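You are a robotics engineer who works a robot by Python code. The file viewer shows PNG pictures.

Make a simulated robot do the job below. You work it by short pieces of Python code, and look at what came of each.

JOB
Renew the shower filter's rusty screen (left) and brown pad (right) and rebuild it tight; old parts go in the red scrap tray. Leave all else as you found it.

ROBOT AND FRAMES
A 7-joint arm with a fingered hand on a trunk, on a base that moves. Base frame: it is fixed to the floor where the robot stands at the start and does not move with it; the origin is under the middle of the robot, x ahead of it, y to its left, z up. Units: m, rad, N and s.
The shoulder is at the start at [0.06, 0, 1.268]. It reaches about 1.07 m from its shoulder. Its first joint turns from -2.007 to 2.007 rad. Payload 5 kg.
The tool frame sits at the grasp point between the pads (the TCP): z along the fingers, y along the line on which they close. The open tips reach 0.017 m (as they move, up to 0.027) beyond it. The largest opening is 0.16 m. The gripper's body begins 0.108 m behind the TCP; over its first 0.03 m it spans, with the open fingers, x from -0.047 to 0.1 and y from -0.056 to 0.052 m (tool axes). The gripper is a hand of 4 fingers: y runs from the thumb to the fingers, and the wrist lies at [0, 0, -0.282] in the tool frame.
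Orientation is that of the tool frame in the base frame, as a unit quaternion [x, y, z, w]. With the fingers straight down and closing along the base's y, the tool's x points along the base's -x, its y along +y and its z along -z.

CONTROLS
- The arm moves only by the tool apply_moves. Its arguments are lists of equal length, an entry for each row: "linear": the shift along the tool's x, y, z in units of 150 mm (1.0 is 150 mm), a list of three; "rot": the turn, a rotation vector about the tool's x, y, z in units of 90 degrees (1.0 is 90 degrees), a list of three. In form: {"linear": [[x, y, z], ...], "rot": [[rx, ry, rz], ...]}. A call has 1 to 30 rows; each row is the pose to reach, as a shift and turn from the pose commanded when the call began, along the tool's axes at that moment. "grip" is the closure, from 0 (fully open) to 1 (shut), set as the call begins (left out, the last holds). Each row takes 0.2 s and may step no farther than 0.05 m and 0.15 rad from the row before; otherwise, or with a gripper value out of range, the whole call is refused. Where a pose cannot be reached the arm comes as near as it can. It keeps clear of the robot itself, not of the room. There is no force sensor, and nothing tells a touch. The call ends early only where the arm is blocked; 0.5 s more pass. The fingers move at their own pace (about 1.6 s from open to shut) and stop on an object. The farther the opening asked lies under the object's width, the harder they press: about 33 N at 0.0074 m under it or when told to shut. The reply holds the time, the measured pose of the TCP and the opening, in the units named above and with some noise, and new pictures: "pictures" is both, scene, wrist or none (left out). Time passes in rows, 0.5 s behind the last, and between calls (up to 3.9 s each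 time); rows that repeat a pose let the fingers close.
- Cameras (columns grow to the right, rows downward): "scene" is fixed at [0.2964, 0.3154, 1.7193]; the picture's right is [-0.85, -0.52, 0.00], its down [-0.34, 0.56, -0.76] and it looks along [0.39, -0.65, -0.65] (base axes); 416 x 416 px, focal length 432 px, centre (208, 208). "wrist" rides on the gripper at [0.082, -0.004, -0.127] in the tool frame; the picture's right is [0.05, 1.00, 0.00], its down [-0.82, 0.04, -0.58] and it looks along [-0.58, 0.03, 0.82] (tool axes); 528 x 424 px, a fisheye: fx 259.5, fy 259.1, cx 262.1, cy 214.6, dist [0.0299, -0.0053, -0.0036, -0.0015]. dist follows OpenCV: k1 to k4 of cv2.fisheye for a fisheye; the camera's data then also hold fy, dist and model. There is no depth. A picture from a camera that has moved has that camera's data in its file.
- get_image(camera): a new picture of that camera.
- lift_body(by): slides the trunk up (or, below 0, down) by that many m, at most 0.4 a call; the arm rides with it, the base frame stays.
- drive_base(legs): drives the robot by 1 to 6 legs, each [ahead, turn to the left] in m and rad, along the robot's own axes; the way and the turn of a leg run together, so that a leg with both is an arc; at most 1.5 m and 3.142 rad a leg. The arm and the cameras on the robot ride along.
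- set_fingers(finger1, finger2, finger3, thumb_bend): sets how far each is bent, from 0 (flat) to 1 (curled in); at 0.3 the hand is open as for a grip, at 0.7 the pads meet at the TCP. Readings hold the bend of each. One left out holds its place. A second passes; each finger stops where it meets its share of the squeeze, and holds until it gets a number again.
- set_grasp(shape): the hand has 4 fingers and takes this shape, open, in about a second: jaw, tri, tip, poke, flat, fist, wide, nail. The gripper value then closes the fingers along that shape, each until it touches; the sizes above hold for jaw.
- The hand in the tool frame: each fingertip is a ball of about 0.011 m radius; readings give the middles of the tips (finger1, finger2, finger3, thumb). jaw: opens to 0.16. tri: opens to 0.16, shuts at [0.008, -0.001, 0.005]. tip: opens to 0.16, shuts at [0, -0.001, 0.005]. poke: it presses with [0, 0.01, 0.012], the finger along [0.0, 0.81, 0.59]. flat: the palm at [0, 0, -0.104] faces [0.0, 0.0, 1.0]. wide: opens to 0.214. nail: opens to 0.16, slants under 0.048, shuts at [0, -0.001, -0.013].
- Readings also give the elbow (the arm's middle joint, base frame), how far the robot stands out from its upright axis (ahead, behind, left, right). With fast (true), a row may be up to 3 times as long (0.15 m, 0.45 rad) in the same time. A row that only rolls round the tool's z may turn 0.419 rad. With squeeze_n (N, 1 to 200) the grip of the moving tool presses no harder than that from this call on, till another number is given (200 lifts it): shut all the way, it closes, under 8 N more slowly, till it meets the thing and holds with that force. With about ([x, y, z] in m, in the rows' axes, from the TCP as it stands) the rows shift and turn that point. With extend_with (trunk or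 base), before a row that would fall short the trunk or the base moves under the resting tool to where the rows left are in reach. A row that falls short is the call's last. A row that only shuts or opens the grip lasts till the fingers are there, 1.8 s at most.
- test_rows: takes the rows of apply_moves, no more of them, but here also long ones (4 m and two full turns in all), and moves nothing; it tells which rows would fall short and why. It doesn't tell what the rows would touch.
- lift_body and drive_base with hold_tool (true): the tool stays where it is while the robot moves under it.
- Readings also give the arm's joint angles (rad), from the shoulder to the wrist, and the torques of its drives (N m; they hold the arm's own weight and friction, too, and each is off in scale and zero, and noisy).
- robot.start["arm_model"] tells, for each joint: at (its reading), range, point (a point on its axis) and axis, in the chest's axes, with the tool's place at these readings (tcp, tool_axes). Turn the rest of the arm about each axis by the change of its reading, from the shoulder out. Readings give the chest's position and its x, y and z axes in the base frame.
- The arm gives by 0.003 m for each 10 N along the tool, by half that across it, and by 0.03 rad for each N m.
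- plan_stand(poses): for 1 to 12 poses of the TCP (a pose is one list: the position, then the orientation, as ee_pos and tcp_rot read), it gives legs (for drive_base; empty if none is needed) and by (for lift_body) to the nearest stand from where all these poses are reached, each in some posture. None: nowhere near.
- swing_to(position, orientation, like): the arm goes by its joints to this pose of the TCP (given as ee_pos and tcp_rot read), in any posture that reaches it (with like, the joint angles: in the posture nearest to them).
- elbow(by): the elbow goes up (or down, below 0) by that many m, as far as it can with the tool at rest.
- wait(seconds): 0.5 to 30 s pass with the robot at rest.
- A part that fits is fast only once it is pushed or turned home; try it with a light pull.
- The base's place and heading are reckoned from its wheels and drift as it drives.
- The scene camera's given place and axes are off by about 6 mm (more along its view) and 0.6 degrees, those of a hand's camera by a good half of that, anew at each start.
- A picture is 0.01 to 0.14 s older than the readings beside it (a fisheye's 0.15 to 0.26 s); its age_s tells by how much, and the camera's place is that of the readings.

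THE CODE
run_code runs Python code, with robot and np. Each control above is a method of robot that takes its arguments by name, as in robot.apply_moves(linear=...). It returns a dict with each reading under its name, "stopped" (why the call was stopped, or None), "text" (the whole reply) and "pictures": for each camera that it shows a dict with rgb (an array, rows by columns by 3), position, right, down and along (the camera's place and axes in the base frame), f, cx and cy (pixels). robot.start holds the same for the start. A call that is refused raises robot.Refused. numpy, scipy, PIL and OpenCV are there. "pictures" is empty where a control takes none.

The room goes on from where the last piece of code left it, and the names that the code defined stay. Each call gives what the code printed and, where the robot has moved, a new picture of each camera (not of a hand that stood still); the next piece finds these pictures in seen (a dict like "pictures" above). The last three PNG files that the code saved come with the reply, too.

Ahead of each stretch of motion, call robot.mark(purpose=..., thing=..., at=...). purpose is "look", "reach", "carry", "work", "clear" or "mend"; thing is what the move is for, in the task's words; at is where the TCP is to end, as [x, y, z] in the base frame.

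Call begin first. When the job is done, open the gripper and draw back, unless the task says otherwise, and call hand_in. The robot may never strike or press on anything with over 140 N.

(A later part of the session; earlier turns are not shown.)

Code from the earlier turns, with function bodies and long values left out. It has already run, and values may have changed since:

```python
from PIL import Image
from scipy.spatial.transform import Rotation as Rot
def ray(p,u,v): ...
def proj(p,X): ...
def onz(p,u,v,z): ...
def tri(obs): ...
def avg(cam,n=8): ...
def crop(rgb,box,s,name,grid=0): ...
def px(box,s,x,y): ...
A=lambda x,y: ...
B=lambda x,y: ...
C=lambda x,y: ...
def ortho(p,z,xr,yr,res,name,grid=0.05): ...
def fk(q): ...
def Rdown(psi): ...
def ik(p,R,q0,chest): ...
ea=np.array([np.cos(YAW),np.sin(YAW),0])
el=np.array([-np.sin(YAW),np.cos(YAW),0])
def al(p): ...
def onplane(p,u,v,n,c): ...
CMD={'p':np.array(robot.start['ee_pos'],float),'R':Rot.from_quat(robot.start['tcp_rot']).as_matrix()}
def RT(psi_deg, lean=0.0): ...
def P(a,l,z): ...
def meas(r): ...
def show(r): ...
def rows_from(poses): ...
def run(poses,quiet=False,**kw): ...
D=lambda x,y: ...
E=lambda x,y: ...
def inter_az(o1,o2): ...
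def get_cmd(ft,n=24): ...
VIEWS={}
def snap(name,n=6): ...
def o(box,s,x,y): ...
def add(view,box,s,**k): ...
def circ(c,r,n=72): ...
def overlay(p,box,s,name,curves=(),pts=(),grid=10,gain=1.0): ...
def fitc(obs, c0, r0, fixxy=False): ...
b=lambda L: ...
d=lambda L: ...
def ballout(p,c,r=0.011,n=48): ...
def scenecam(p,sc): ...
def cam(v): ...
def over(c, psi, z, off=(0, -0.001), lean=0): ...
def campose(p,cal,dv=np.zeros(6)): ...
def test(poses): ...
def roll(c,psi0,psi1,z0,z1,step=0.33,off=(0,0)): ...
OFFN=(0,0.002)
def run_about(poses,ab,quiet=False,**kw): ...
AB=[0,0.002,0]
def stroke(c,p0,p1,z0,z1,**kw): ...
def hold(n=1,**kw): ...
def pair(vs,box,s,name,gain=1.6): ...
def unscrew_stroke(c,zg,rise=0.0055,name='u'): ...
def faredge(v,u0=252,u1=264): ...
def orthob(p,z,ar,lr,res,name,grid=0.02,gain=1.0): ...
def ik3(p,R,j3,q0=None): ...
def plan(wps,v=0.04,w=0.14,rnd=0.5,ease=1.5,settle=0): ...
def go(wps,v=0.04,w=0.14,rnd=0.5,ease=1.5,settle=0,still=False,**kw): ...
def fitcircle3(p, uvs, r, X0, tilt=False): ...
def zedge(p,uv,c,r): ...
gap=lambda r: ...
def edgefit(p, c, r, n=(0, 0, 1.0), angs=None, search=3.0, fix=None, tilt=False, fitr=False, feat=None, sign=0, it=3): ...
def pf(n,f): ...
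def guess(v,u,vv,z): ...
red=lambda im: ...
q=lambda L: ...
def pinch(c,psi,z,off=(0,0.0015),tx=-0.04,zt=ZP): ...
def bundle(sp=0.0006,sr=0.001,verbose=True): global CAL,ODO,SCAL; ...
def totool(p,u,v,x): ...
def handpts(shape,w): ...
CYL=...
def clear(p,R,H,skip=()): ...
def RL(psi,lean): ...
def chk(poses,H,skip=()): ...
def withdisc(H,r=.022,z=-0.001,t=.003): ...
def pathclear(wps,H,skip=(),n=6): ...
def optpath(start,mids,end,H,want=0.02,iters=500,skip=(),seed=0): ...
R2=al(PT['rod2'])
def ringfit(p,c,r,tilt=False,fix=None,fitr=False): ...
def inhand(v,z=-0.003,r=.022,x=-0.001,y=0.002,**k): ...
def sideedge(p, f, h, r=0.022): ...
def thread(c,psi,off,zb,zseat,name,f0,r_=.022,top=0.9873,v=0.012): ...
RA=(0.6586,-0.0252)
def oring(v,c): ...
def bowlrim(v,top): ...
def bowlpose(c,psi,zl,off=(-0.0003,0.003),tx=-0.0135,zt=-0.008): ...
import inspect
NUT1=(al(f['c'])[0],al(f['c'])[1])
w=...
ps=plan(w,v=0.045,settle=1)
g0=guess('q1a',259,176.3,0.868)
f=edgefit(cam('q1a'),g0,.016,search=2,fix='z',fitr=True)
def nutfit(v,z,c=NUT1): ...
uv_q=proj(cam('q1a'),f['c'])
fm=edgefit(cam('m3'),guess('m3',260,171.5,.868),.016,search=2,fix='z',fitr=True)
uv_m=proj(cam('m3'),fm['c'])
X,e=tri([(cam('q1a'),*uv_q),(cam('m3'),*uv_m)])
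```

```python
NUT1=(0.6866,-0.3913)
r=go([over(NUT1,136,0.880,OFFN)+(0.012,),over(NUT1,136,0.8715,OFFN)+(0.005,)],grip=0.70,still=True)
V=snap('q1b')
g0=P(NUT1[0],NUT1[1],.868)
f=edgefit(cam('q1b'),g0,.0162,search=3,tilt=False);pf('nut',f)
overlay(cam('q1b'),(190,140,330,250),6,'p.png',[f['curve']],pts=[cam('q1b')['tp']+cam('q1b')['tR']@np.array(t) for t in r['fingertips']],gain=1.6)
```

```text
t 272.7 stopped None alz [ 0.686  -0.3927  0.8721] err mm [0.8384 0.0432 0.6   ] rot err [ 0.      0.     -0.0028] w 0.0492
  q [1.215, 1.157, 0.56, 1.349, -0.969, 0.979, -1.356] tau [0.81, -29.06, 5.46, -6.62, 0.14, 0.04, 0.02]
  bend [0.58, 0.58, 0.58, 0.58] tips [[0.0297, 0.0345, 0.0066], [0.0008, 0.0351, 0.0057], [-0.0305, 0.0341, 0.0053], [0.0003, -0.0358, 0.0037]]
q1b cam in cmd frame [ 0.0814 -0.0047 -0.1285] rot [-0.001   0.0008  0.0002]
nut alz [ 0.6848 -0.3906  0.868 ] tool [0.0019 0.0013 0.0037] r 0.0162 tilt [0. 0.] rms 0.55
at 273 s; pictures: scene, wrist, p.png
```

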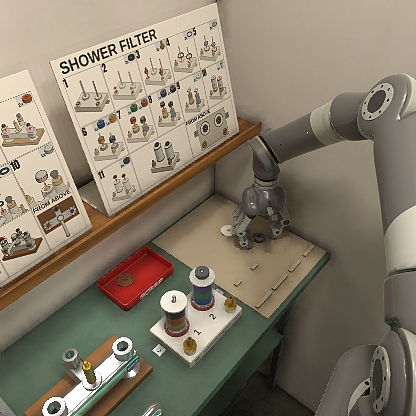

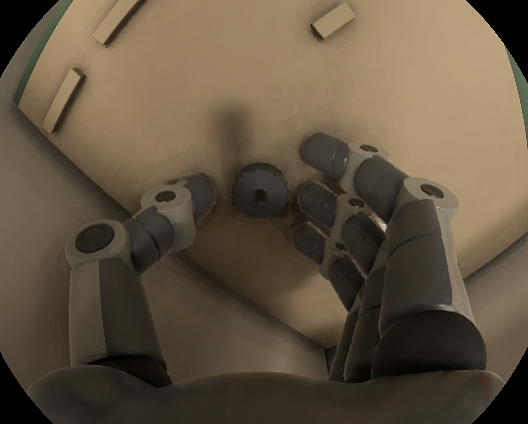

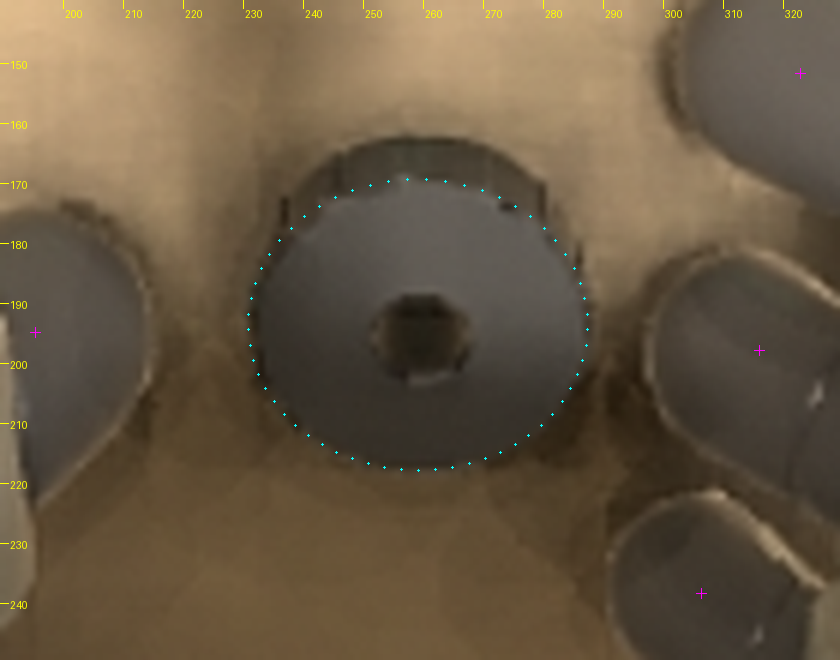

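```python
p=cam('q1b')
for zt in(.863,.865,.867,.869):
    f=edgefit(p,onz(p,259,195.3,zt),.0165,search=2,fix='z',fitr=True)
    g=edgefit(p,onz(p,259,162.2,.8515)-p['tR'][:,0]*f['r'],f['r'],angs=np.arange(-50,51,5),search=2,fix='z')
    print(zt,f['tool'],round(f['r'],4),'bottom',g['tool'])
for v in['m1']:
    p=cam(v)
    for zt in(0.002,.004,.006,.008):
        z=p['tp'][2]-zt
        f=edgefit(p,onz(p,259,199,z),.0165,search=2,fix='z',fitr=True);print(v,zt,f['tool'],f['r'])
```

```text
0.863 [-0.001   0.0014  0.0087] 0.0168 bottom [-0.0015  0.0017  0.0202]
0.865 [0.0001 0.0014 0.0067] 0.0166 bottom [-0.0012  0.0017  0.0202]
0.867 [0.0013 0.0013 0.0047] 0.0163 bottom [-0.001   0.0017  0.0202]
0.869 [0.0025 0.0013 0.0027] 0.0161 bottom [-0.0007  0.0017  0.0202]
m1 0.002 [0.0003 0.0022 0.002 ] 0.016146269358873342
m1 0.004 [-0.0009  0.0022  0.004 ] 0.016408174645353896
m1 0.006 [-0.0022  0.0023  0.006 ] 0.0166580161833038
m1 0.008 [-0.0034  0.0024  0.008 ] 0.016914264329221582
at 273 s; pictures: none, as the robot has not moved
```

```python
r=hold(1,grip=0.87)
V=snap('q1c')
robot.mark(purpose='carry',thing='left knurled nut',at=over(RA,275,0.995,OFFN)[0].tolist())
r=go([over(NUT1,136,0.885,OFFN)+(0.006,)])
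V=snap('q1d')
pair([VIEWS['q1b'],VIEWS['q1c'],VIEWS['q1d']],(190,130,330,270),2.7,'p.png',1.6)
```

```text
t 274.0 stopped None alz [ 0.684  -0.3938  0.8733] err mm [-1.2118 -1.0869  1.8   ] rot err [-0.0009  0.0027 -0.001 ] w 0.0239
  q [1.216, 1.155, 0.559, 1.349, -0.969, 0.981, -1.358] tau [-0.59, -27.59, 6.13, -6.53, 0.47, 0.09, 0.05]
  bend [0.71, 0.61, 0.71, 0.65] tips [[0.0296, 0.0099, 0.0016], [0.0004, 0.0296, 0.0072], [-0.0298, 0.0115, 0.0021], [0.0001, -0.0187, 0.0012]]
q1c cam in cmd frame [ 0.0809 -0.0066 -0.1282] rot [-0.0007  0.0003  0.0005]
t 275.3 stopped None alz [ 0.6857 -0.3922  0.8846] err mm [ 0.4648  0.4909 -0.4   ] rot err [-0.0009  0.0027 -0.001 ] w 0.0245
  q [1.216, 1.133, 0.562, 1.36, -0.962, 0.997, -1.365] tau [0.26, -29.79, 5.88, -8.04, 0.15, 0.1, 0.0]
  bend [0.67, 0.63, 0.66, 0.64] tips [[0.0307, 0.0178, 0.0055], [-0.0003, 0.0246, 0.0059], [-0.0306, 0.0195, 0.006], [-0.0009, -0.0247, 0.0034]]
q1d cam in cmd frame [ 0.0822 -0.0039 -0.1282] rot [-0.0017  0.0024 -0.0003]
at 275 s; pictures: scene, wrist, p.png
```

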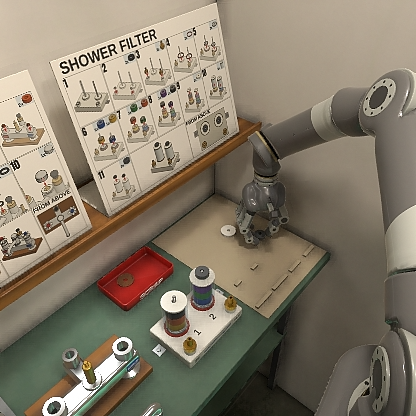

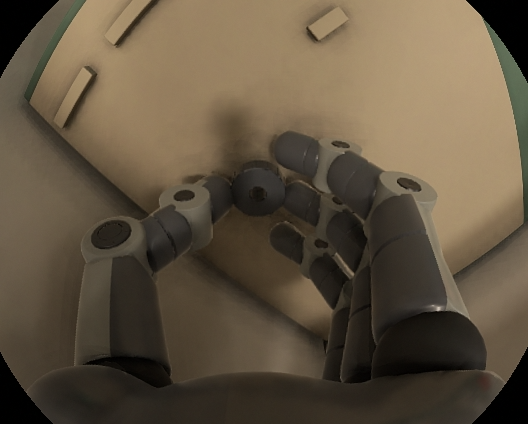

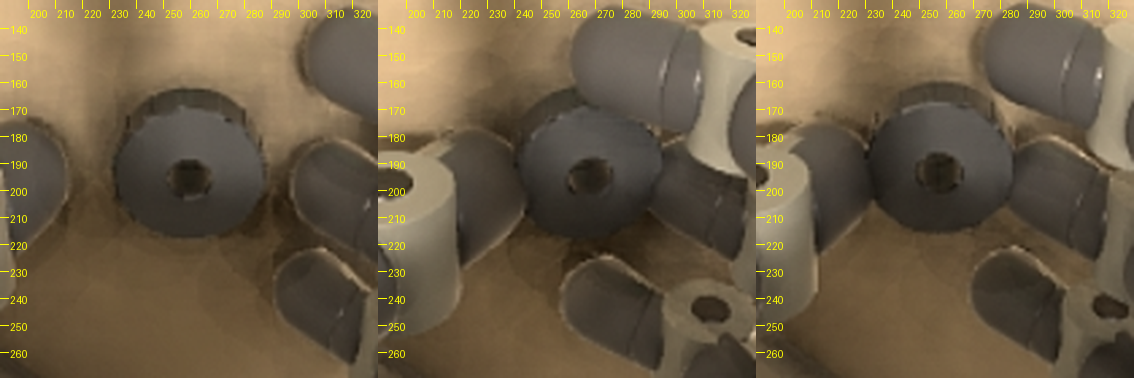

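```python
print(VIEWS['m1']['r']['fingertips'],gap(VIEWS['m1']['r']),gap(r),gap(VIEWS['u7b']['r']))
A_=list(range(-60,61,5))+list(range(120,241,5))
for v,uv in[('q1b',(259,195.3)),('q1d',(257.5,193.5)),('m1',(259,199)),('u7b',(259,199))]:
    p=cam(v);z=p['tp'][2]-.005
    f=edgefit(p,onz(p,*uv,z),.0164,search=2.5,angs=A_);pf(v,f)
    g=edgefit(p,f['c']-[0,0,.012],.0164,angs=np.arange(-45,46,5),search=3,fix='z');pf('  bottom',g)
pair([VIEWS['m1'],VIEWS['q1d']],(215,150,305,235),6.5,'p.png',2.0)
```

```text
[[0.0297, 0.0163, 0.0049], [0.0, 0.026, 0.0061], [-0.0303, 0.0178, 0.0051], [0.0005, -0.0231, 0.0038]] 0.0271 0.027299999999999998 0.027699999999999995
q1b alz [ 0.6854 -0.3913  0.8665] tool [0.001  0.0013 0.0052] r 0.0164 tilt [0. 0.] rms 0.6
  bottom alz [ 0.6863 -0.3914  0.8545] tool [0.0002 0.0017 0.0172] r 0.0164 tilt [0. 0.] rms 0.24
q1d alz [ 0.684  -0.3911  0.8793] tool [0.0019 0.0002 0.0059] r 0.0164 tilt [0. 0.] rms 0.41
  bottom alz [ 0.6845 -0.3913  0.8673] tool [0.0014 0.0005 0.0179] r 0.0164 tilt [0. 0.] rms 0.32
m1 alz [ 0.6856 -0.3897  0.8911] tool [-0.0009  0.0022  0.0039] r 0.0164 tilt [0. 0.] rms 0.39
  bottom alz [ 0.6865 -0.3898  0.8791] tool [-0.0018  0.0021  0.0159] r 0.0164 tilt [0. 0.] rms 0.23
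u7b alz [ 0.6585 -0.0271  0.9991] tool [0.0015 0.0021 0.0005] r 0.0164 tilt [0. 0.] rms 0.39
  bottom alz [ 0.6582 -0.0255  0.9871] tool [-0.0002  0.0022  0.0125] r 0.0164 tilt [0. 0.] rms 0.42
at 275 s; pictures: p.png
```

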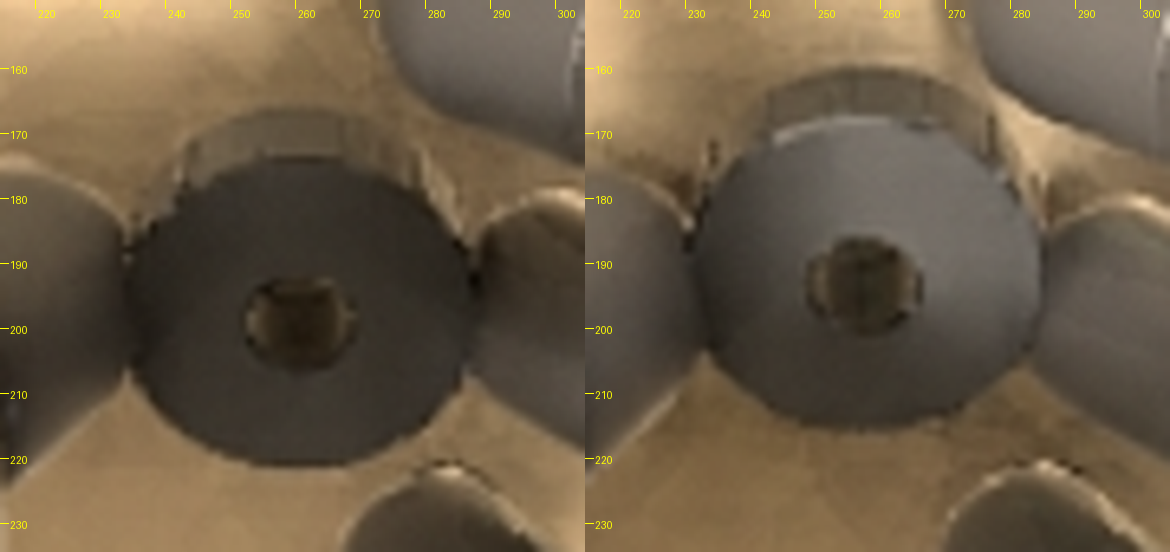

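```python
CYL.pop('nutmat',None)
ON1=(0.0015,0.001)
Hn=withdisc(handpts('jaw',0.028),r=.0168,z=0.017,t=.005)
w=[over((0.684,-0.37),145,0.94,ON1),over((0.672,-0.26),190,1.03,ON1),over((0.662,-0.12),240,1.045,ON1),over((0.6586,-0.035),272,1.035,ON1),over(RA,275,1.016,ON1)+(0.012,)]
ps=plan(w,v=0.04,settle=1);ps.append(ps[-1])
c_=chk(ps,Hn,skip=('bench',));test(ps)
```

```text
rows 23 min clearances [(0.0065, 'rod1', 'part', 21), (0.0065, 'rod1', 'part', 22), (0.009, 'rod1', 'part', 20), (0.0151, 'rod1', 'part', 19)]
every row is in reach
at 275 s; pictures: scene, wrist
```

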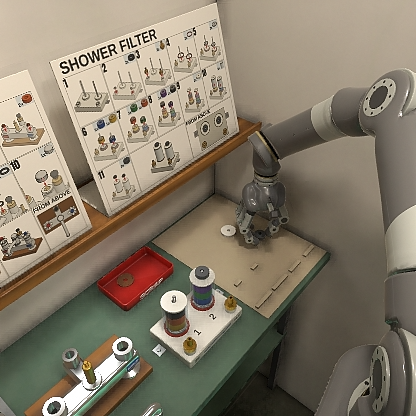

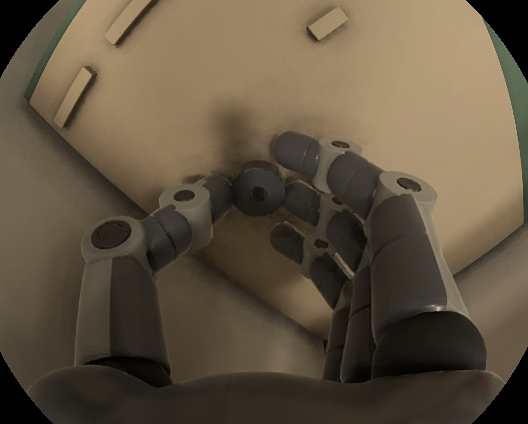

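```python
r=run(ps)
V=snap('q1e')
def nutin(v,x=.0015,y=.001,z=.0055):
    p=cam(v);f=edgefit(p,p['tp']+p['tR']@np.array([x,y,z]),.0164,search=4,angs=A_);f=edgefit(p,f['c'],.0164,search=2,angs=A_);pf(v+' nut',f)
    g=edgefit(p,f['c']-[0,0,.012],.0164,angs=np.arange(-45,46,5),search=3,fix='z');pf('  bottom',g);return f,g
f,g=nutin('q1e')
p=cam('q1e')
h=edgefit(p,P(RA[0],RA[1],.9695),.0286,angs=np.arange(-70,71,5),fix='z',search=4);pf('lid',h)
overlay(p,(190,110,330,250),6,'p.png',[f['curve'],h['curve']],pts=[P(*RA,.9865),P(*RA,.9695)],gain=1.3)
```

```text
t 280.1 stopped None alz [ 0.6592 -0.0238  1.0161] err mm [-0.2854 -0.2027  0.1   ] rot err [-0.0001 -0.0028 -0.0012] w 0.0224
  q [1.141, 0.792, 1.077, 2.065, -1.216, 1.038, -2.868] tau [0.29, -18.86, 8.02, -5.79, 0.33, -0.01, 0.11]
  bend [0.67, 0.63, 0.66, 0.64] tips [[0.0305, 0.0184, 0.0055], [0.0, 0.0248, 0.0062], [-0.0306, 0.0195, 0.006], [-0.0009, -0.0247, 0.0034]]
q1e cam in cmd frame [ 0.0822 -0.0031 -0.1279] rot [-0.     -0.004  -0.0009]
q1e nut alz [ 0.6595 -0.027   1.0119] tool [0.0035 0.     0.0043] r 0.0164 tilt [0. 0.] rms 0.51
  bottom alz [ 0.6591 -0.0262  0.9999] tool [0.0027 0.0004 0.0163] r 0.0164 tilt [0. 0.] rms 0.24
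lid alz [ 0.6597 -0.0238  0.9695] tool [ 0.0003 -0.0004  0.0467] r 0.0286 tilt [0. 0.] rms 0.54
at 280 s; pictures: scene, wrist, p.png
```

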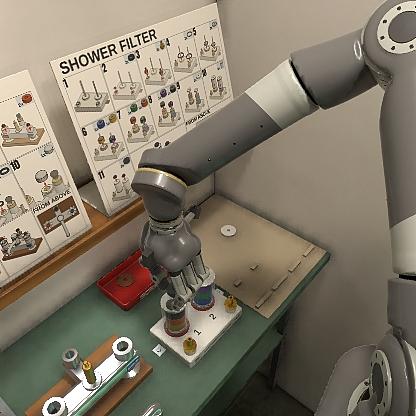

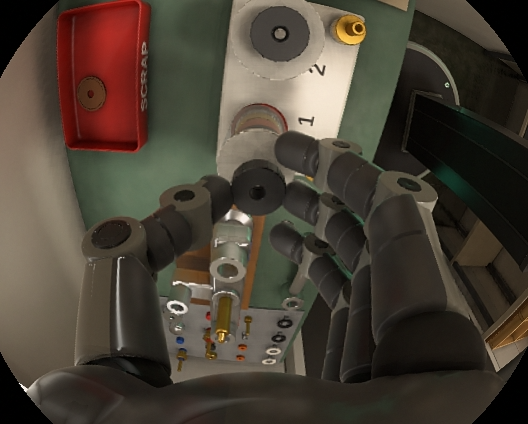

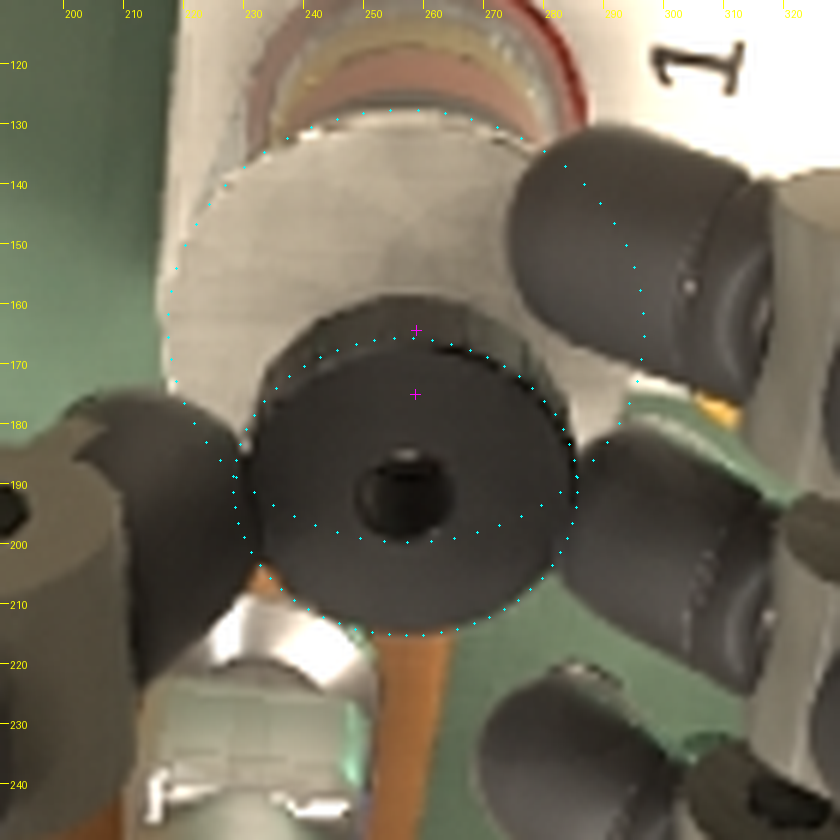

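```python
obs=[]
for v in['q1e','b2e','b2f','b2g','u6b','u7b','k2d']:
    p=cam(v)
    try:
        f=edgefit(p,P(R2[0],R2[1],.986),.0164,search=5,fix='z');f=edgefit(p,f['c'],.0164,search=2,fix='z',fitr=True);pf(v,f)
        obs.append((v,f))
    except Exception as e: print(v,e)
ims=[]
for v,f in obs[:4]:
    p=cam(v);u,vv=proj(p,f['c']);bx=(int(u)-40,max(int(vv)-40,0),int(u)+40,max(int(vv)-40,0)+80)
    overlay(p,bx,4,'t.png',[f['curve']],gain=1.5);ims.append(Image.open('t.png').copy())
im=Image.new('RGB',(320*len(ims),320));[im.paste(x,(320*i,0)) for i,x in enumerate(ims)];im.save('p.png')
X,e=tri([(cam(v),*proj(cam(v),f['c'])) for v,f in obs if v in('q1e','b2f','b2g','u6b','u7b')]);print(al(X),e)
```

```text
q1e alz [ 0.6595 -0.1145  0.986 ] tool [0.0906 0.0077 0.0301] r 0.0163 tilt [0. 0.] rms 0.29
b2e alz [ 0.6586 -0.1175  0.986 ] tool [-0.09   -0.0145  0.0418] r 0.0168 tilt [0. 0.] rms 0.4
b2f alz [ 0.6592 -0.121   0.986 ] tool [-0.094  -0.014  -0.0131] r 0.0164 tilt [0. 0.] rms 0.24
b2g alz [ 0.6587 -0.1201  0.986 ] tool [-0.0934 -0.014  -0.0237] r 0.0166 tilt [0. 0.] rms 0.27
u6b alz [ 0.6593 -0.1155  0.986 ] tool [0.0897 0.0091 0.0124] r 0.0165 tilt [0. 0.] rms 0.4
u7b alz [ 0.6581 -0.1157  0.986 ] tool [0.0897 0.0102 0.0135] r 0.0168 tilt [0. 0.] rms 0.75
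k2d alz [ 0.6588 -0.1186  0.986 ] tool [-0.0902 -0.0142 -0.0098] r 0.0165 tilt [0. 0.] rms 0.27
[ 0.6589 -0.115   0.9894] [0.001163071508951557, 0.0005681995742542992, 0.0007951460337977277, 0.0007027773113920774, 0.0006109853652763034]
at 280 s; pictures: t.png, p.png
```

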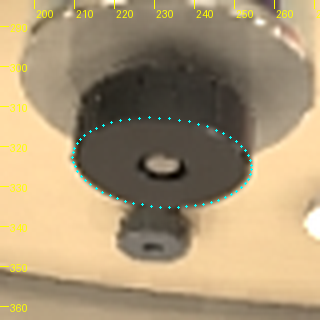

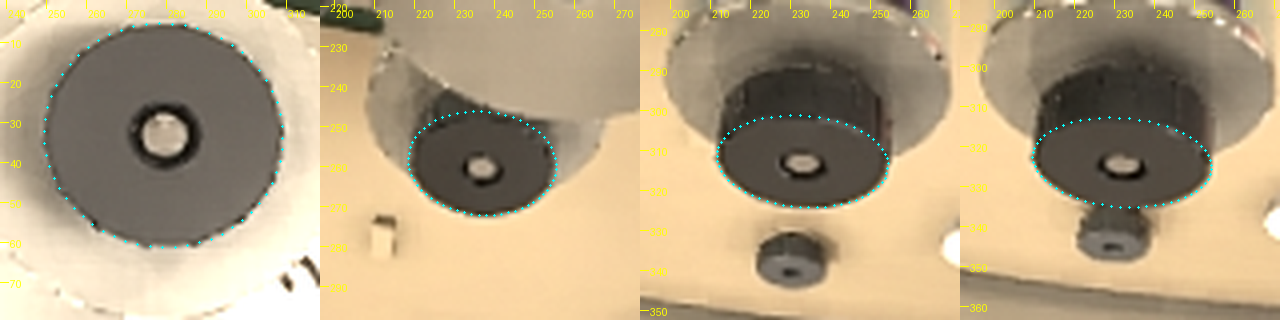

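```python
CN=(RA[0]+0.0005,RA[1]+0.0025)
r=go([over(CN,275,1.013,ON1)+(0.003,),over(CN,275,1.003,ON1)+(0.004,)],still=True)
V=snap('q1f')
f,g=nutin('q1f',x=.003,y=0,z=.004)
p=cam('q1f')
n2=edgefit(p,P(R2[0],R2[1],.989),.0161,search=6,fix='z');pf('nut2',n2)
pair([VIEWS['q1e'],V],(205,120,315,230),5,'p.png',1.7)
```

```text
t 281.8 stopped None alz [ 0.6609 -0.0214  1.0036] err mm [ 0.9653 -0.3037  0.6   ] rot err [ 0.0013 -0.0043 -0.0012] w 0.0225
  q [1.126, 0.82, 1.063, 2.065, -1.25, 1.028, -2.834] tau [0.37, -18.84, 8.02, -6.11, 0.02, -0.04, 0.1]
  bend [0.66, 0.63, 0.66, 0.64] tips [[0.0305, 0.0184, 0.0055], [0.0, 0.0248, 0.0062], [-0.0305, 0.0202, 0.0068], [-0.0009, -0.0247, 0.0034]]
q1f cam in cmd frame [ 0.0825 -0.0039 -0.1277] rot [ 0.0004 -0.0039 -0.0005]
q1f nut alz [ 0.6597 -0.0237  0.9974] tool [0.0026 0.0004 0.0058] r 0.0164 tilt [0. 0.] rms 0.35
  bottom alz [ 0.6596 -0.0232  0.9854] tool [0.0021 0.0005 0.0178] r 0.0164 tilt [0. 0.] rms 0.22
nut2 alz [ 0.6594 -0.1146  0.989 ] tool [0.0931 0.0086 0.0141] r 0.0161 tilt [0. 0.] rms 0.37
at 282 s; pictures: scene, wrist, p.png
```

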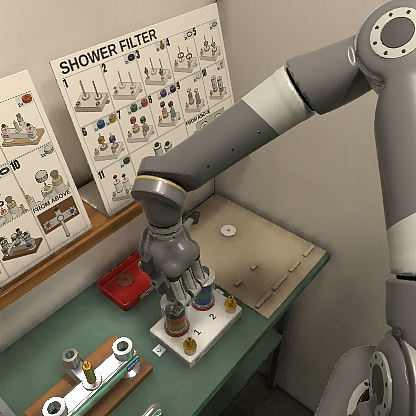

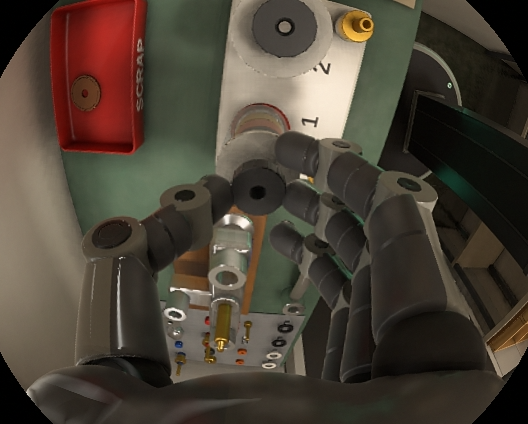

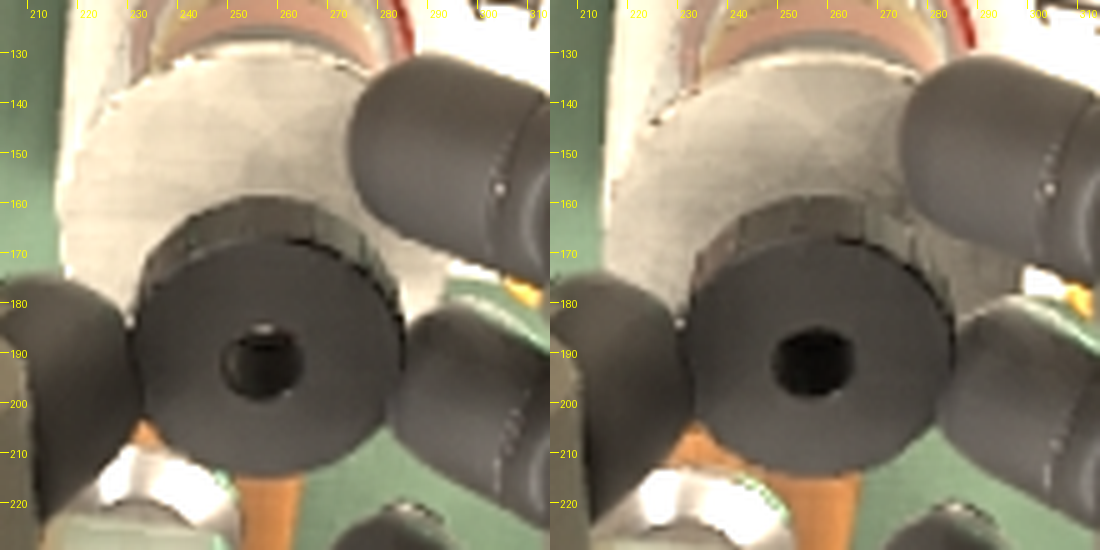

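```python
r=go([over(CN,275,0.9962,ON1)+(0.003,)],still=True)
V=snap('q1g')
f,g=nutin('q1g',x=.003,y=0,z=.004)
p=cam('q1g')
n2=edgefit(p,P(R2[0],R2[1],.989),.0161,search=6,fix='z');pf('nut2',n2)
pair([VIEWS['q1f'],V,VIEWS['u7b']],(215,130,305,230),4.4,'p.png',1.9)
print(al(VIEWS['u7b']['cmd'][0]),faredge(V))
```

```text
t 282.8 stopped None alz [ 0.6596 -0.021   0.9957] err mm [-0.4118  0.0884 -0.5   ] rot err [-0.0015 -0.0014  0.0001] w 0.0225
  q [1.115, 0.829, 1.049, 2.066, -1.258, 1.016, -2.822] tau [0.36, -18.91, 7.96, -6.05, -0.27, 0.0, 0.04]
  bend [0.66, 0.63, 0.66, 0.64] tips [[0.0305, 0.0184, 0.0055], [0.0, 0.0248, 0.0062], [-0.0305, 0.0202, 0.0068], [-0.0009, -0.0247, 0.0034]]
q1g cam in cmd frame [ 0.0822 -0.0038 -0.1274] rot [-0.0009 -0.0023  0.0005]
q1g nut alz [ 0.6598 -0.0246  0.9921] tool [0.0035 0.0004 0.0041] r 0.0164 tilt [0. 0.] rms 0.5
  bottom alz [ 0.6596 -0.0236  0.9801] tool [0.0025 0.0005 0.0161] r 0.0164 tilt [0. 0.] rms 0.5
nut2 alz [ 0.6594 -0.1145  0.989 ] tool [0.093  0.0086 0.0072] r 0.0161 tilt [0. 0.] rms 0.49
[ 0.6605 -0.0255  0.9995] 215.33865987339817
at 283 s; pictures: scene, wrist, p.png
```

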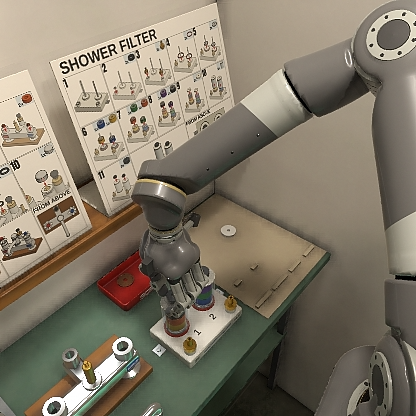

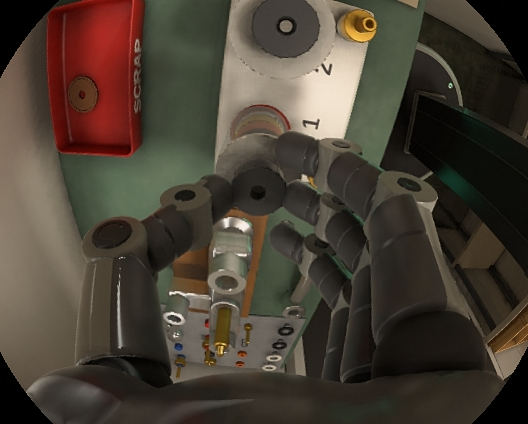

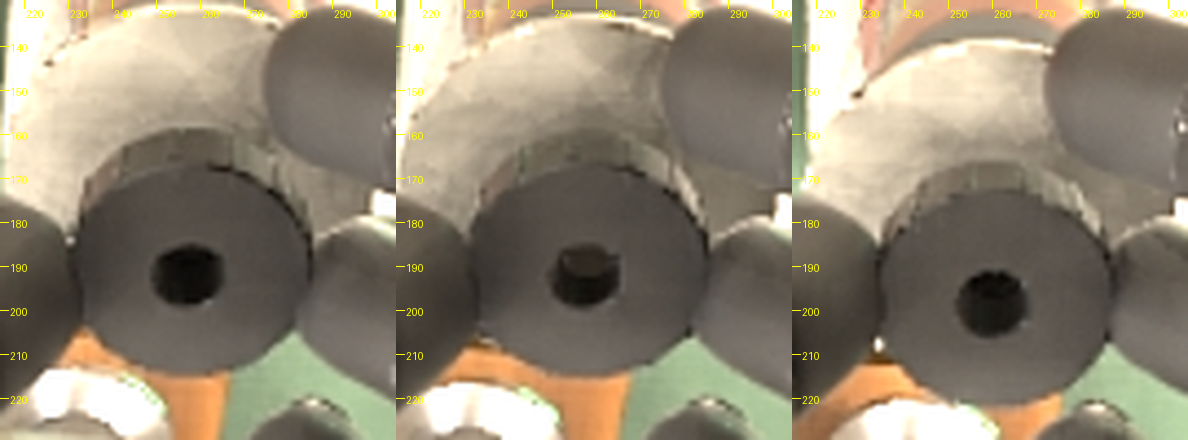

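```python
names=['n1d','n1f','n1h','n1j','u4b','u5b','u6b','u7b','q1g']
for v in names:
    vv=VIEWS[v];x=vv['cmd'][1][:,0];print(v,al(vv['cmd'][0]),round(np.degrees(np.arctan2(x@el,x@ea))%360),vv['r']['time_s'],al(cam(v)['tp']),faredge(vv))
pair([VIEWS[v] for v in names[:5]],(235,175,283,225),5,'p.png',2.2)
pair([VIEWS[v] for v in names[5:]],(235,175,283,225),5,'p2.png',2.2)
```

```text
n1d [ 0.6585 -0.0257  0.99  ] 35 11.5 [ 0.6581 -0.0253  0.9902] 220.74923626909327
n1f [ 0.6605 -0.0255  0.9945] 275 24.6 [ 0.6604 -0.0256  0.994 ] 219.42491420727524
n1h [ 0.6572 -0.0242  0.9905] 40 31.2 [ 0.6568 -0.0239  0.9904] 222.5015387997362
n1j [ 0.6605 -0.0255  0.998 ] 275 35.2 [ 0.6605 -0.0254  0.9979] 217.84349414283915
u4b [ 0.6605 -0.0255  0.9967] 275 44.0 [ 0.6605 -0.0255  0.9967] 219.04917319408182
u5b [ 0.6605 -0.0255  0.9975] 275 52.6 [ 0.6603 -0.0253  0.9975] 220.1649667405765
u6b [ 0.6605 -0.0255  0.9985] 275 61.1 [ 0.6606 -0.0254  0.9985] 220.09670781893004
u7b [ 0.6605 -0.0255  0.9995] 275 69.8 [ 0.6604 -0.0254  0.9995] 221.89972375690607
q1g [ 0.66   -0.0211  0.9962] 275 282.8 [ 0.6599 -0.0211  0.9963] 215.33865987339817
at 283 s; pictures: p.png, p2.png
```

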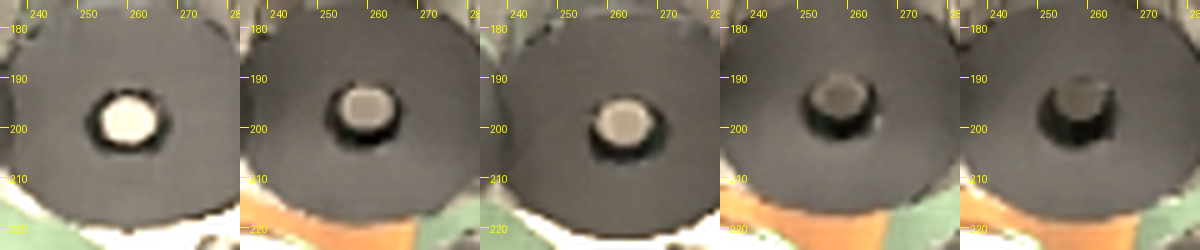

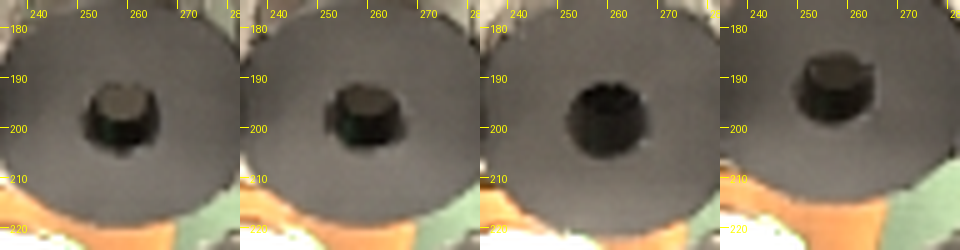

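```python
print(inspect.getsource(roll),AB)
robot.mark(purpose='work',thing='left knurled nut',at=over(RA,35,0.989,OFFN)[0].tolist())
r=go([over(CN,275,0.9937,ON1)+(0.002,)],still=True)
V=snap('q1h')
print(faredge(V))
pair([VIEWS['q1g'],V],(225,150,295,225),7,'p.png',2.2)
```

```text
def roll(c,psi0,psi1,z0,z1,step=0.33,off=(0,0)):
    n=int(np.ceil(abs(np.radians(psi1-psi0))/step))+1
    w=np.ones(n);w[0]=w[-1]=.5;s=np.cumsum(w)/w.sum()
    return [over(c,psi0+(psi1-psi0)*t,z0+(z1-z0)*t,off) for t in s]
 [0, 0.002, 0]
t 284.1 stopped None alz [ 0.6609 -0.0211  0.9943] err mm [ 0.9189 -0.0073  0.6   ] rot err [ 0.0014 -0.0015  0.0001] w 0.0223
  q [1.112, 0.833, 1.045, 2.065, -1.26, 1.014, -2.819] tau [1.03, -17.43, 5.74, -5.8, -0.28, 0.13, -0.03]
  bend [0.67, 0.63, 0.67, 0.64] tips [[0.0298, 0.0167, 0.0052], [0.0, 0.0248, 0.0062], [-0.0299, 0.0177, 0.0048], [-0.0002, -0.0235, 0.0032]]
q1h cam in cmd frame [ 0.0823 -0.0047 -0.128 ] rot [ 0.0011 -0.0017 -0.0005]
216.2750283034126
at 284 s; pictures: scene, wrist, p.png
```

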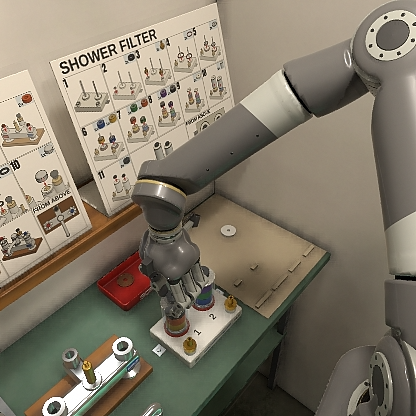

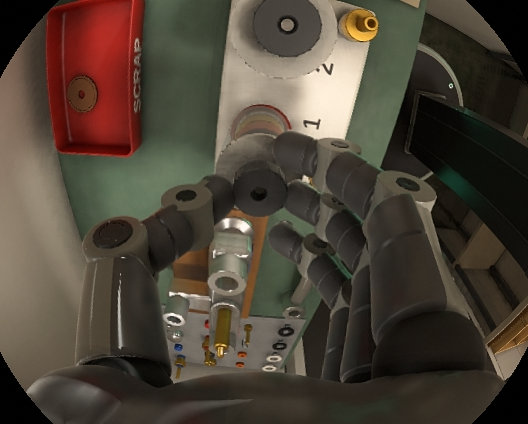

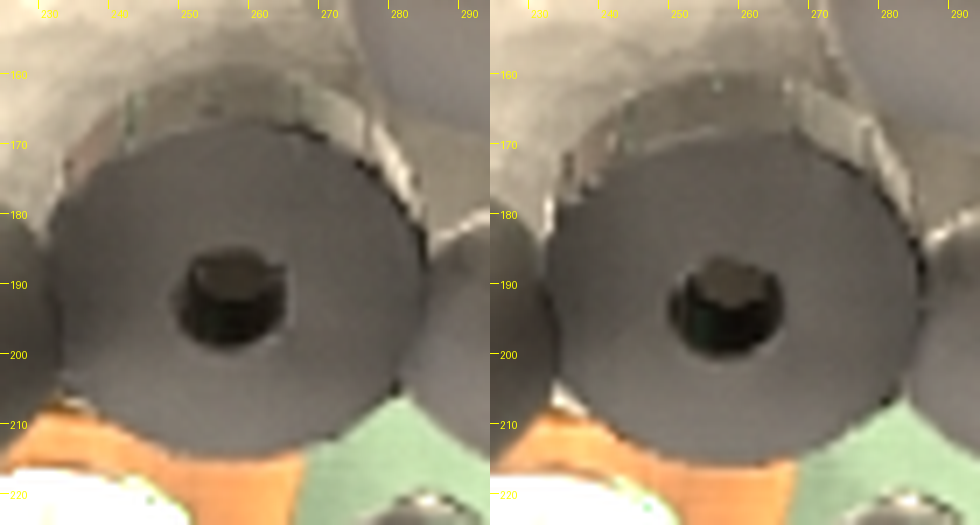

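```python
def stroke2(c,p0,p1,z0,z1,off,step=0.36,**kw):
    poses=roll(c,p0,p1,z0,z1,step=step,off=off)
    try: return run_about(poses,[off[0],off[1],0],**kw)
    except robot.Refused as e:
        print('(fast rows)',e);return run(poses,fast=True,**kw)
o1=(0.0035,0.0014)
c1=al(CMD['p']+CMD['R']@np.array([o1[0],o1[1],0]))[:2];print(c1)
r=stroke2(c1,275,35,CMD['p'][2],CMD['p'][2]-0.0013,o1,step=0.3)
V=snap('q1i')
print(faredge(V))
pair([VIEWS['q1h'],V],(225,150,295,225),7,'p.png',2.2)
```

```text
[ 0.6589 -0.0247]
t 287.5 stopped None alz [ 0.6539 -0.0268  0.9933] err mm [-1.3332 -1.1881  0.9   ] rot err [-0.0039 -0.0009  0.0042] w 0.0223
  q [0.616, 0.538, 0.391, 2.082, -0.543, 0.682, 0.977] tau [-0.54, -19.51, 2.72, -7.23, 0.23, -0.57, 0.17]
  bend [0.68, 0.63, 0.67, 0.64] tips [[0.0298, 0.0147, 0.0051], [0.0, 0.0248, 0.0062], [-0.03, 0.0174, 0.0052], [-0.0002, -0.0235, 0.0032]]
q1i cam in cmd frame [ 0.0793 -0.0036 -0.1276] rot [-0.0028 -0.0032  0.005 ]
216.54379029997196
at 287 s; pictures: scene, wrist, p.png
```

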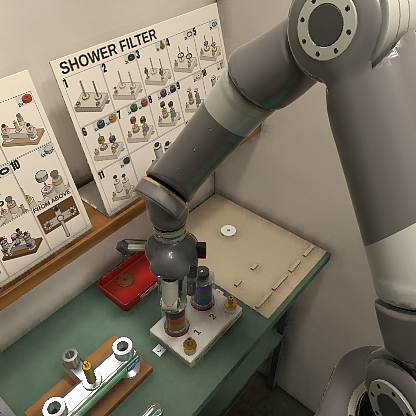

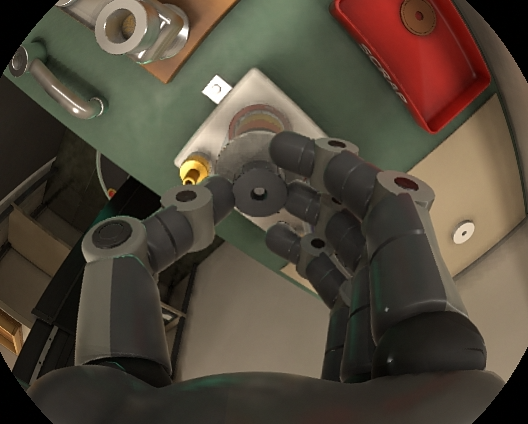

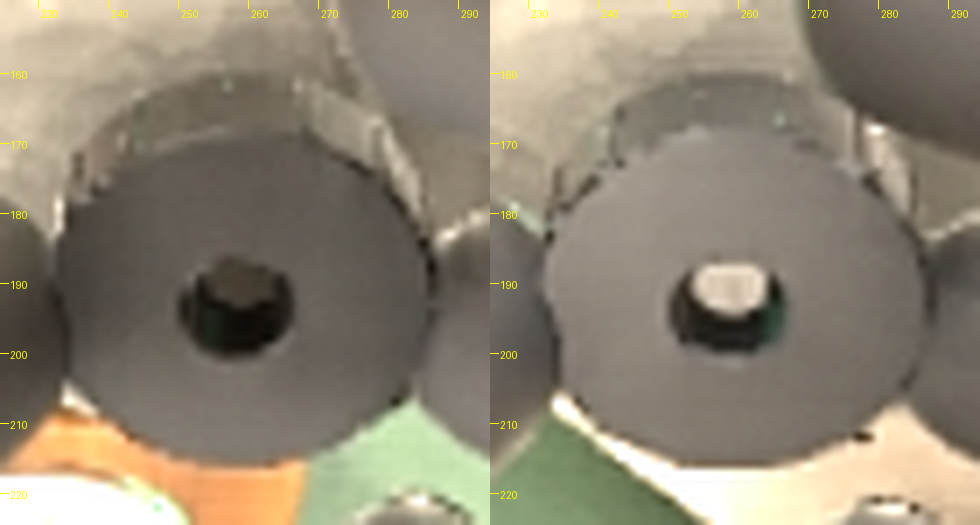

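```python
CR1=(0.6588,-0.0251)
def rotz_err(r): return Rot.from_matrix(CMD['R'].T@meas(r)[1]).as_rotvec()[2]
def brief(r,tag=''):
    print(tag,'t',r['time_s'],'err',np.round((al(meas(r)[0])-al(CMD['p']))*1000,1),'rz',round(rotz_err(r),4),'tau',r['joint torques'],'gap',round(gap(r),4))
def screw_stroke(c,zg,name,psi_from=35,psi_to=35,drop=0.0008):
    hold(1,grip=0.70,quiet=True)
    stroke2(c,psi_from,275,CMD['p'][2],zg,OFFN,quiet=True)
    r=hold(1,grip=0.87,quiet=True);brief(r,'grip');Va=snap(name+'a',4)
    r=stroke2(c,275,psi_to,zg,zg-drop*(275-psi_to)/240,OFFN,quiet=True);brief(r,'turn')
    Vb=snap(name+'b',4);return r
vs=[]
for i,zg in enumerate((0.9935,0.9928,0.9921)):
    r=screw_stroke(CR1,zg,'t1%d'%(i+2));vs+=[VIEWS['t1%db'%(i+2)]]
    if abs(r['joint torques'][6])>0.3: break
pair([VIEWS['q1i']]+vs+[VIEWS['n1d']],(235,175,283,225),5,'p.png',1.6)
```

```text
(fast rows) row 1 steps farther than a row can; nothing moved
grip t 293.1 err [ 2.3 -1.4 -1.6] rz 0.0016 tau [0.53, -18.85, 7.12, -3.13, 0.9, 1.48, 0.06] gap 0.027
t12a cam in cmd frame [ 0.0819 -0.0065 -0.1256] rot [-0.0039 -0.0017 -0.002 ]
turn t 296.2 err [0.  0.1 1.5] rz 0.0042 tau [0.09, -20.25, 2.12, -6.89, 0.11, -0.13, 0.07] gap 0.0295
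t12b cam in cmd frame [ 0.0798 -0.0042 -0.129 ] rot [-0.0015  0.0027  0.0055]
grip t 301.7 err [ 2.2 -0.1 -0.8] rz -0.0012 tau [1.0, -19.09, 6.27, -4.1, 0.55, 1.45, -0.07] gap 0.0277
t13a cam in cmd frame [ 0.0817 -0.0079 -0.1271] rot [-0.0019  0.0004 -0.0005]
turn t 304.8 err [-0.1 -0.2  0.5] rz -0.0001 tau [0.89, -20.83, 2.15, -7.42, -0.04, -0.28, 0.07] gap 0.0264
t13b cam in cmd frame [ 0.0815 -0.0038 -0.1292] rot [ 0.0045 -0.002   0.0017]
grip t 310.5 err [ 2.2 -0.9 -0.3] rz 0.0001 tau [1.06, -17.65, 7.71, -3.95, 0.81, 1.28, -0.02] gap 0.0271
t14a cam in cmd frame [ 0.0817 -0.0053 -0.1273] rot [ 0.0027 -0.0013  0.0002]
turn t 313.6 err [-0.4  0.1  0.7] rz -0.0021 tau [0.41, -19.86, 2.87, -6.54, 0.19, 0.19, 0.11] gap 0.0278
t14b cam in cmd frame [ 0.0812 -0.0056 -0.1282] rot [ 0.0033  0.004  -0.0009]
at 314 s; pictures: scene, wrist, p.png
```

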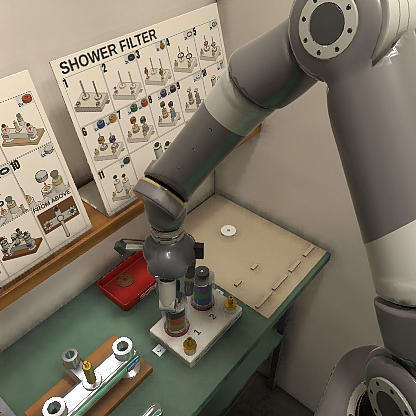

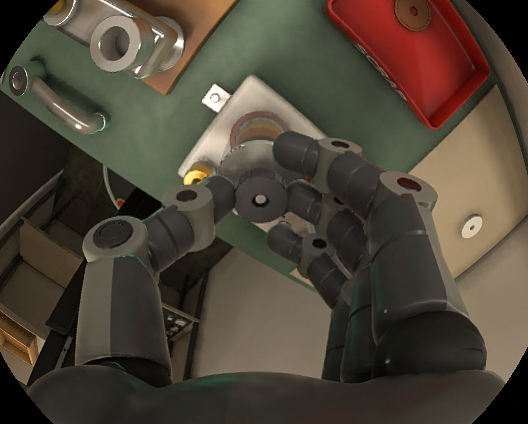

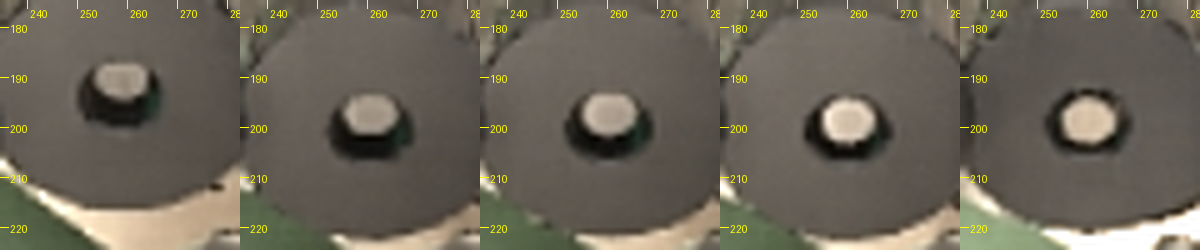

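```python
r=screw_stroke(CR1,0.9913,'t15')
pair([VIEWS['t14b'],VIEWS['t15b'],VIEWS['n1h'],VIEWS['n1d']],(240,180,280,220),7,'p.png',1.6)
```

```text
grip t 318.9 err [ 3.7 -0.4  0.5] rz 0.0016 tau [0.38, -18.43, 6.93, -3.27, 0.96, 1.51, -0.08] gap 0.0263
t15a cam in cmd frame [ 0.0818 -0.0059 -0.1278] rot [-0.0014 -0.0032  0.0015]
turn t 321.9 err [-1.4 -0.7 -0.6] rz 0.0018 tau [-0.24, -20.91, 2.15, -7.52, 0.08, -0.28, 0.13] gap 0.0267
t15b cam in cmd frame [ 0.0822 -0.0051 -0.1283] rot [ 0.0005 -0.0004  0.0038]
at 322 s; pictures: scene, wrist, p.png
```

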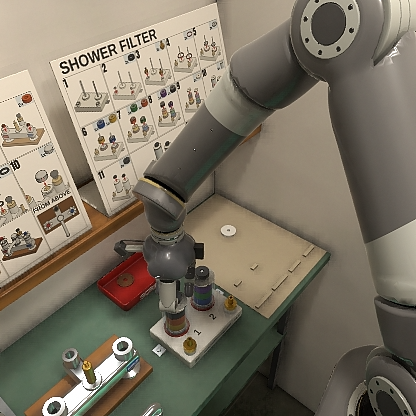

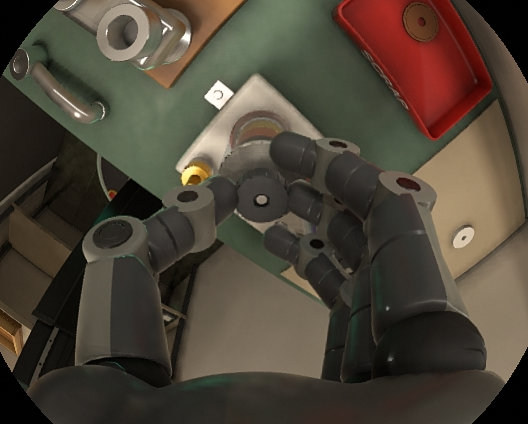

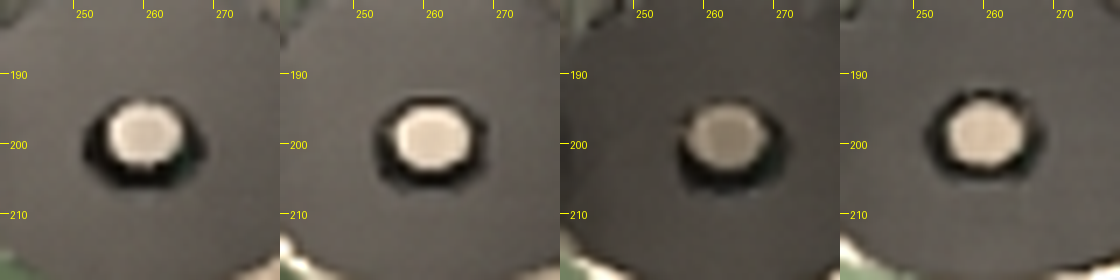

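```python
r=screw_stroke(CR1,0.9907,'t16',psi_to=155)
if abs(r['joint torques'][6])<0.35:
    r=stroke2(CR1,155,35,CMD['p'][2],CMD['p'][2]-0.0003,OFFN,quiet=True,step=0.3);brief(r,'turn2');snap('t16c',4)
    pair([VIEWS['t15b'],VIEWS['t16b'],VIEWS['t16c'],VIEWS['n1d']],(240,180,280,220),7,'p.png',1.6)
```

```text
grip t 331.6 err [-1.2 -0.1  0.1] rz 0.0016 tau [-0.1, -19.05, 8.49, -6.43, 0.04, -0.31, 0.11] gap 0.0343
t16a cam in cmd frame [ 0.0821 -0.0027 -0.128 ] rot [ 0.0018 -0.0019 -0.0001]
turn t 333.8 err [ 0.  -0.9 -0.6] rz 0.0015 tau [-0.28, -18.3, 6.98, -6.63, 0.22, -0.4, 0.14] gap 0.0274
t16b cam in cmd frame [ 0.0822 -0.0049 -0.1279] rot [ 0.0001 -0.0032  0.0033]
turn2 t 335.9 err [ 0.1 -0.2  0.5] rz 0.0018 tau [1.43, -18.82, 1.69, -7.9, -0.25, -0.48, 0.13] gap 0.0261
t16c cam in cmd frame [ 0.0824 -0.0043 -0.1278] rot [-0.0038  0.0017  0.0009]
at 336 s; pictures: scene, wrist, p.png
```

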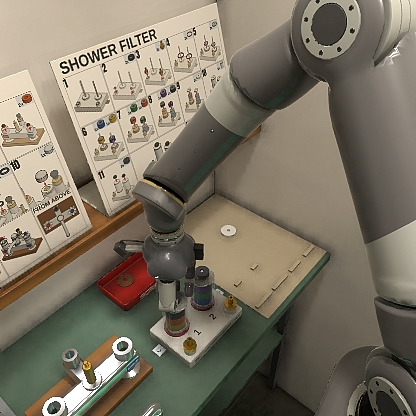

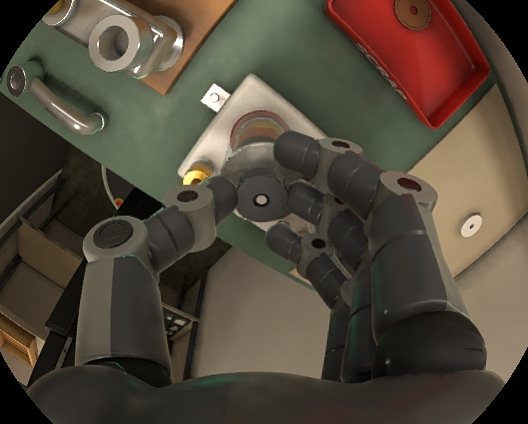

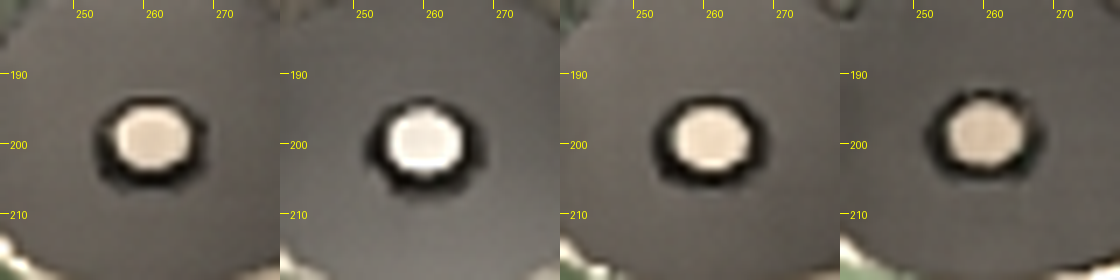

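```python
r=screw_stroke(CR1,0.9907,'t17',psi_to=195)
psi=195;vs=[VIEWS['t17a'],VIEWS['t17b']]
while abs(r['joint torques'][6])<0.35 and psi>35:
    r=stroke2(CR1,psi,psi-80,CMD['p'][2],CMD['p'][2]-0.0001,OFFN,quiet=True,step=0.3);psi-=80;brief(r,'turn %d'%psi);vs.append(snap('t17_%d'%psi,4))
pair(vs,(225,160,295,230),4,'p.png',1.8)
```

```text
grip t 341.7 err [ 3.1 -0.8  0.2] rz -0.0012 tau [1.03, -18.38, 7.32, -2.96, 0.96, 1.41, 0.04] gap 0.0266
t17a cam in cmd frame [ 0.0817 -0.0072 -0.1275] rot [-0.001  -0.0022 -0.0005]
turn t 343.2 err [ 0.3 -0.7  1.5] rz 0.0048 tau [0.17, -17.38, 7.04, -4.61, 0.67, 0.15, 0.16] gap 0.0285
t17b cam in cmd frame [ 0.0819 -0.0047 -0.1274] rot [ 0.0029 -0.0018  0.0039]
turn 115 t 344.9 err [0.2 1.6 1.2] rz 0.0031 tau [0.35, -18.9, 4.49, -6.9, -0.04, -0.34, 0.23] gap 0.0287
t17_115 cam in cmd frame [ 0.0824 -0.0061 -0.1284] rot [-0.0061  0.004   0.005 ]
turn 35 t 346.7 err [1.8 0.1 1. ] rz -0.0021 tau [1.75, -19.37, 0.6, -5.14, 0.18, 0.71, 0.27] gap 0.0287
t17_35 cam in cmd frame [ 0.0818 -0.0048 -0.1301] rot [-0.0034  0.0074 -0.001 ]
at 347 s; pictures: scene, wrist, p.png
```

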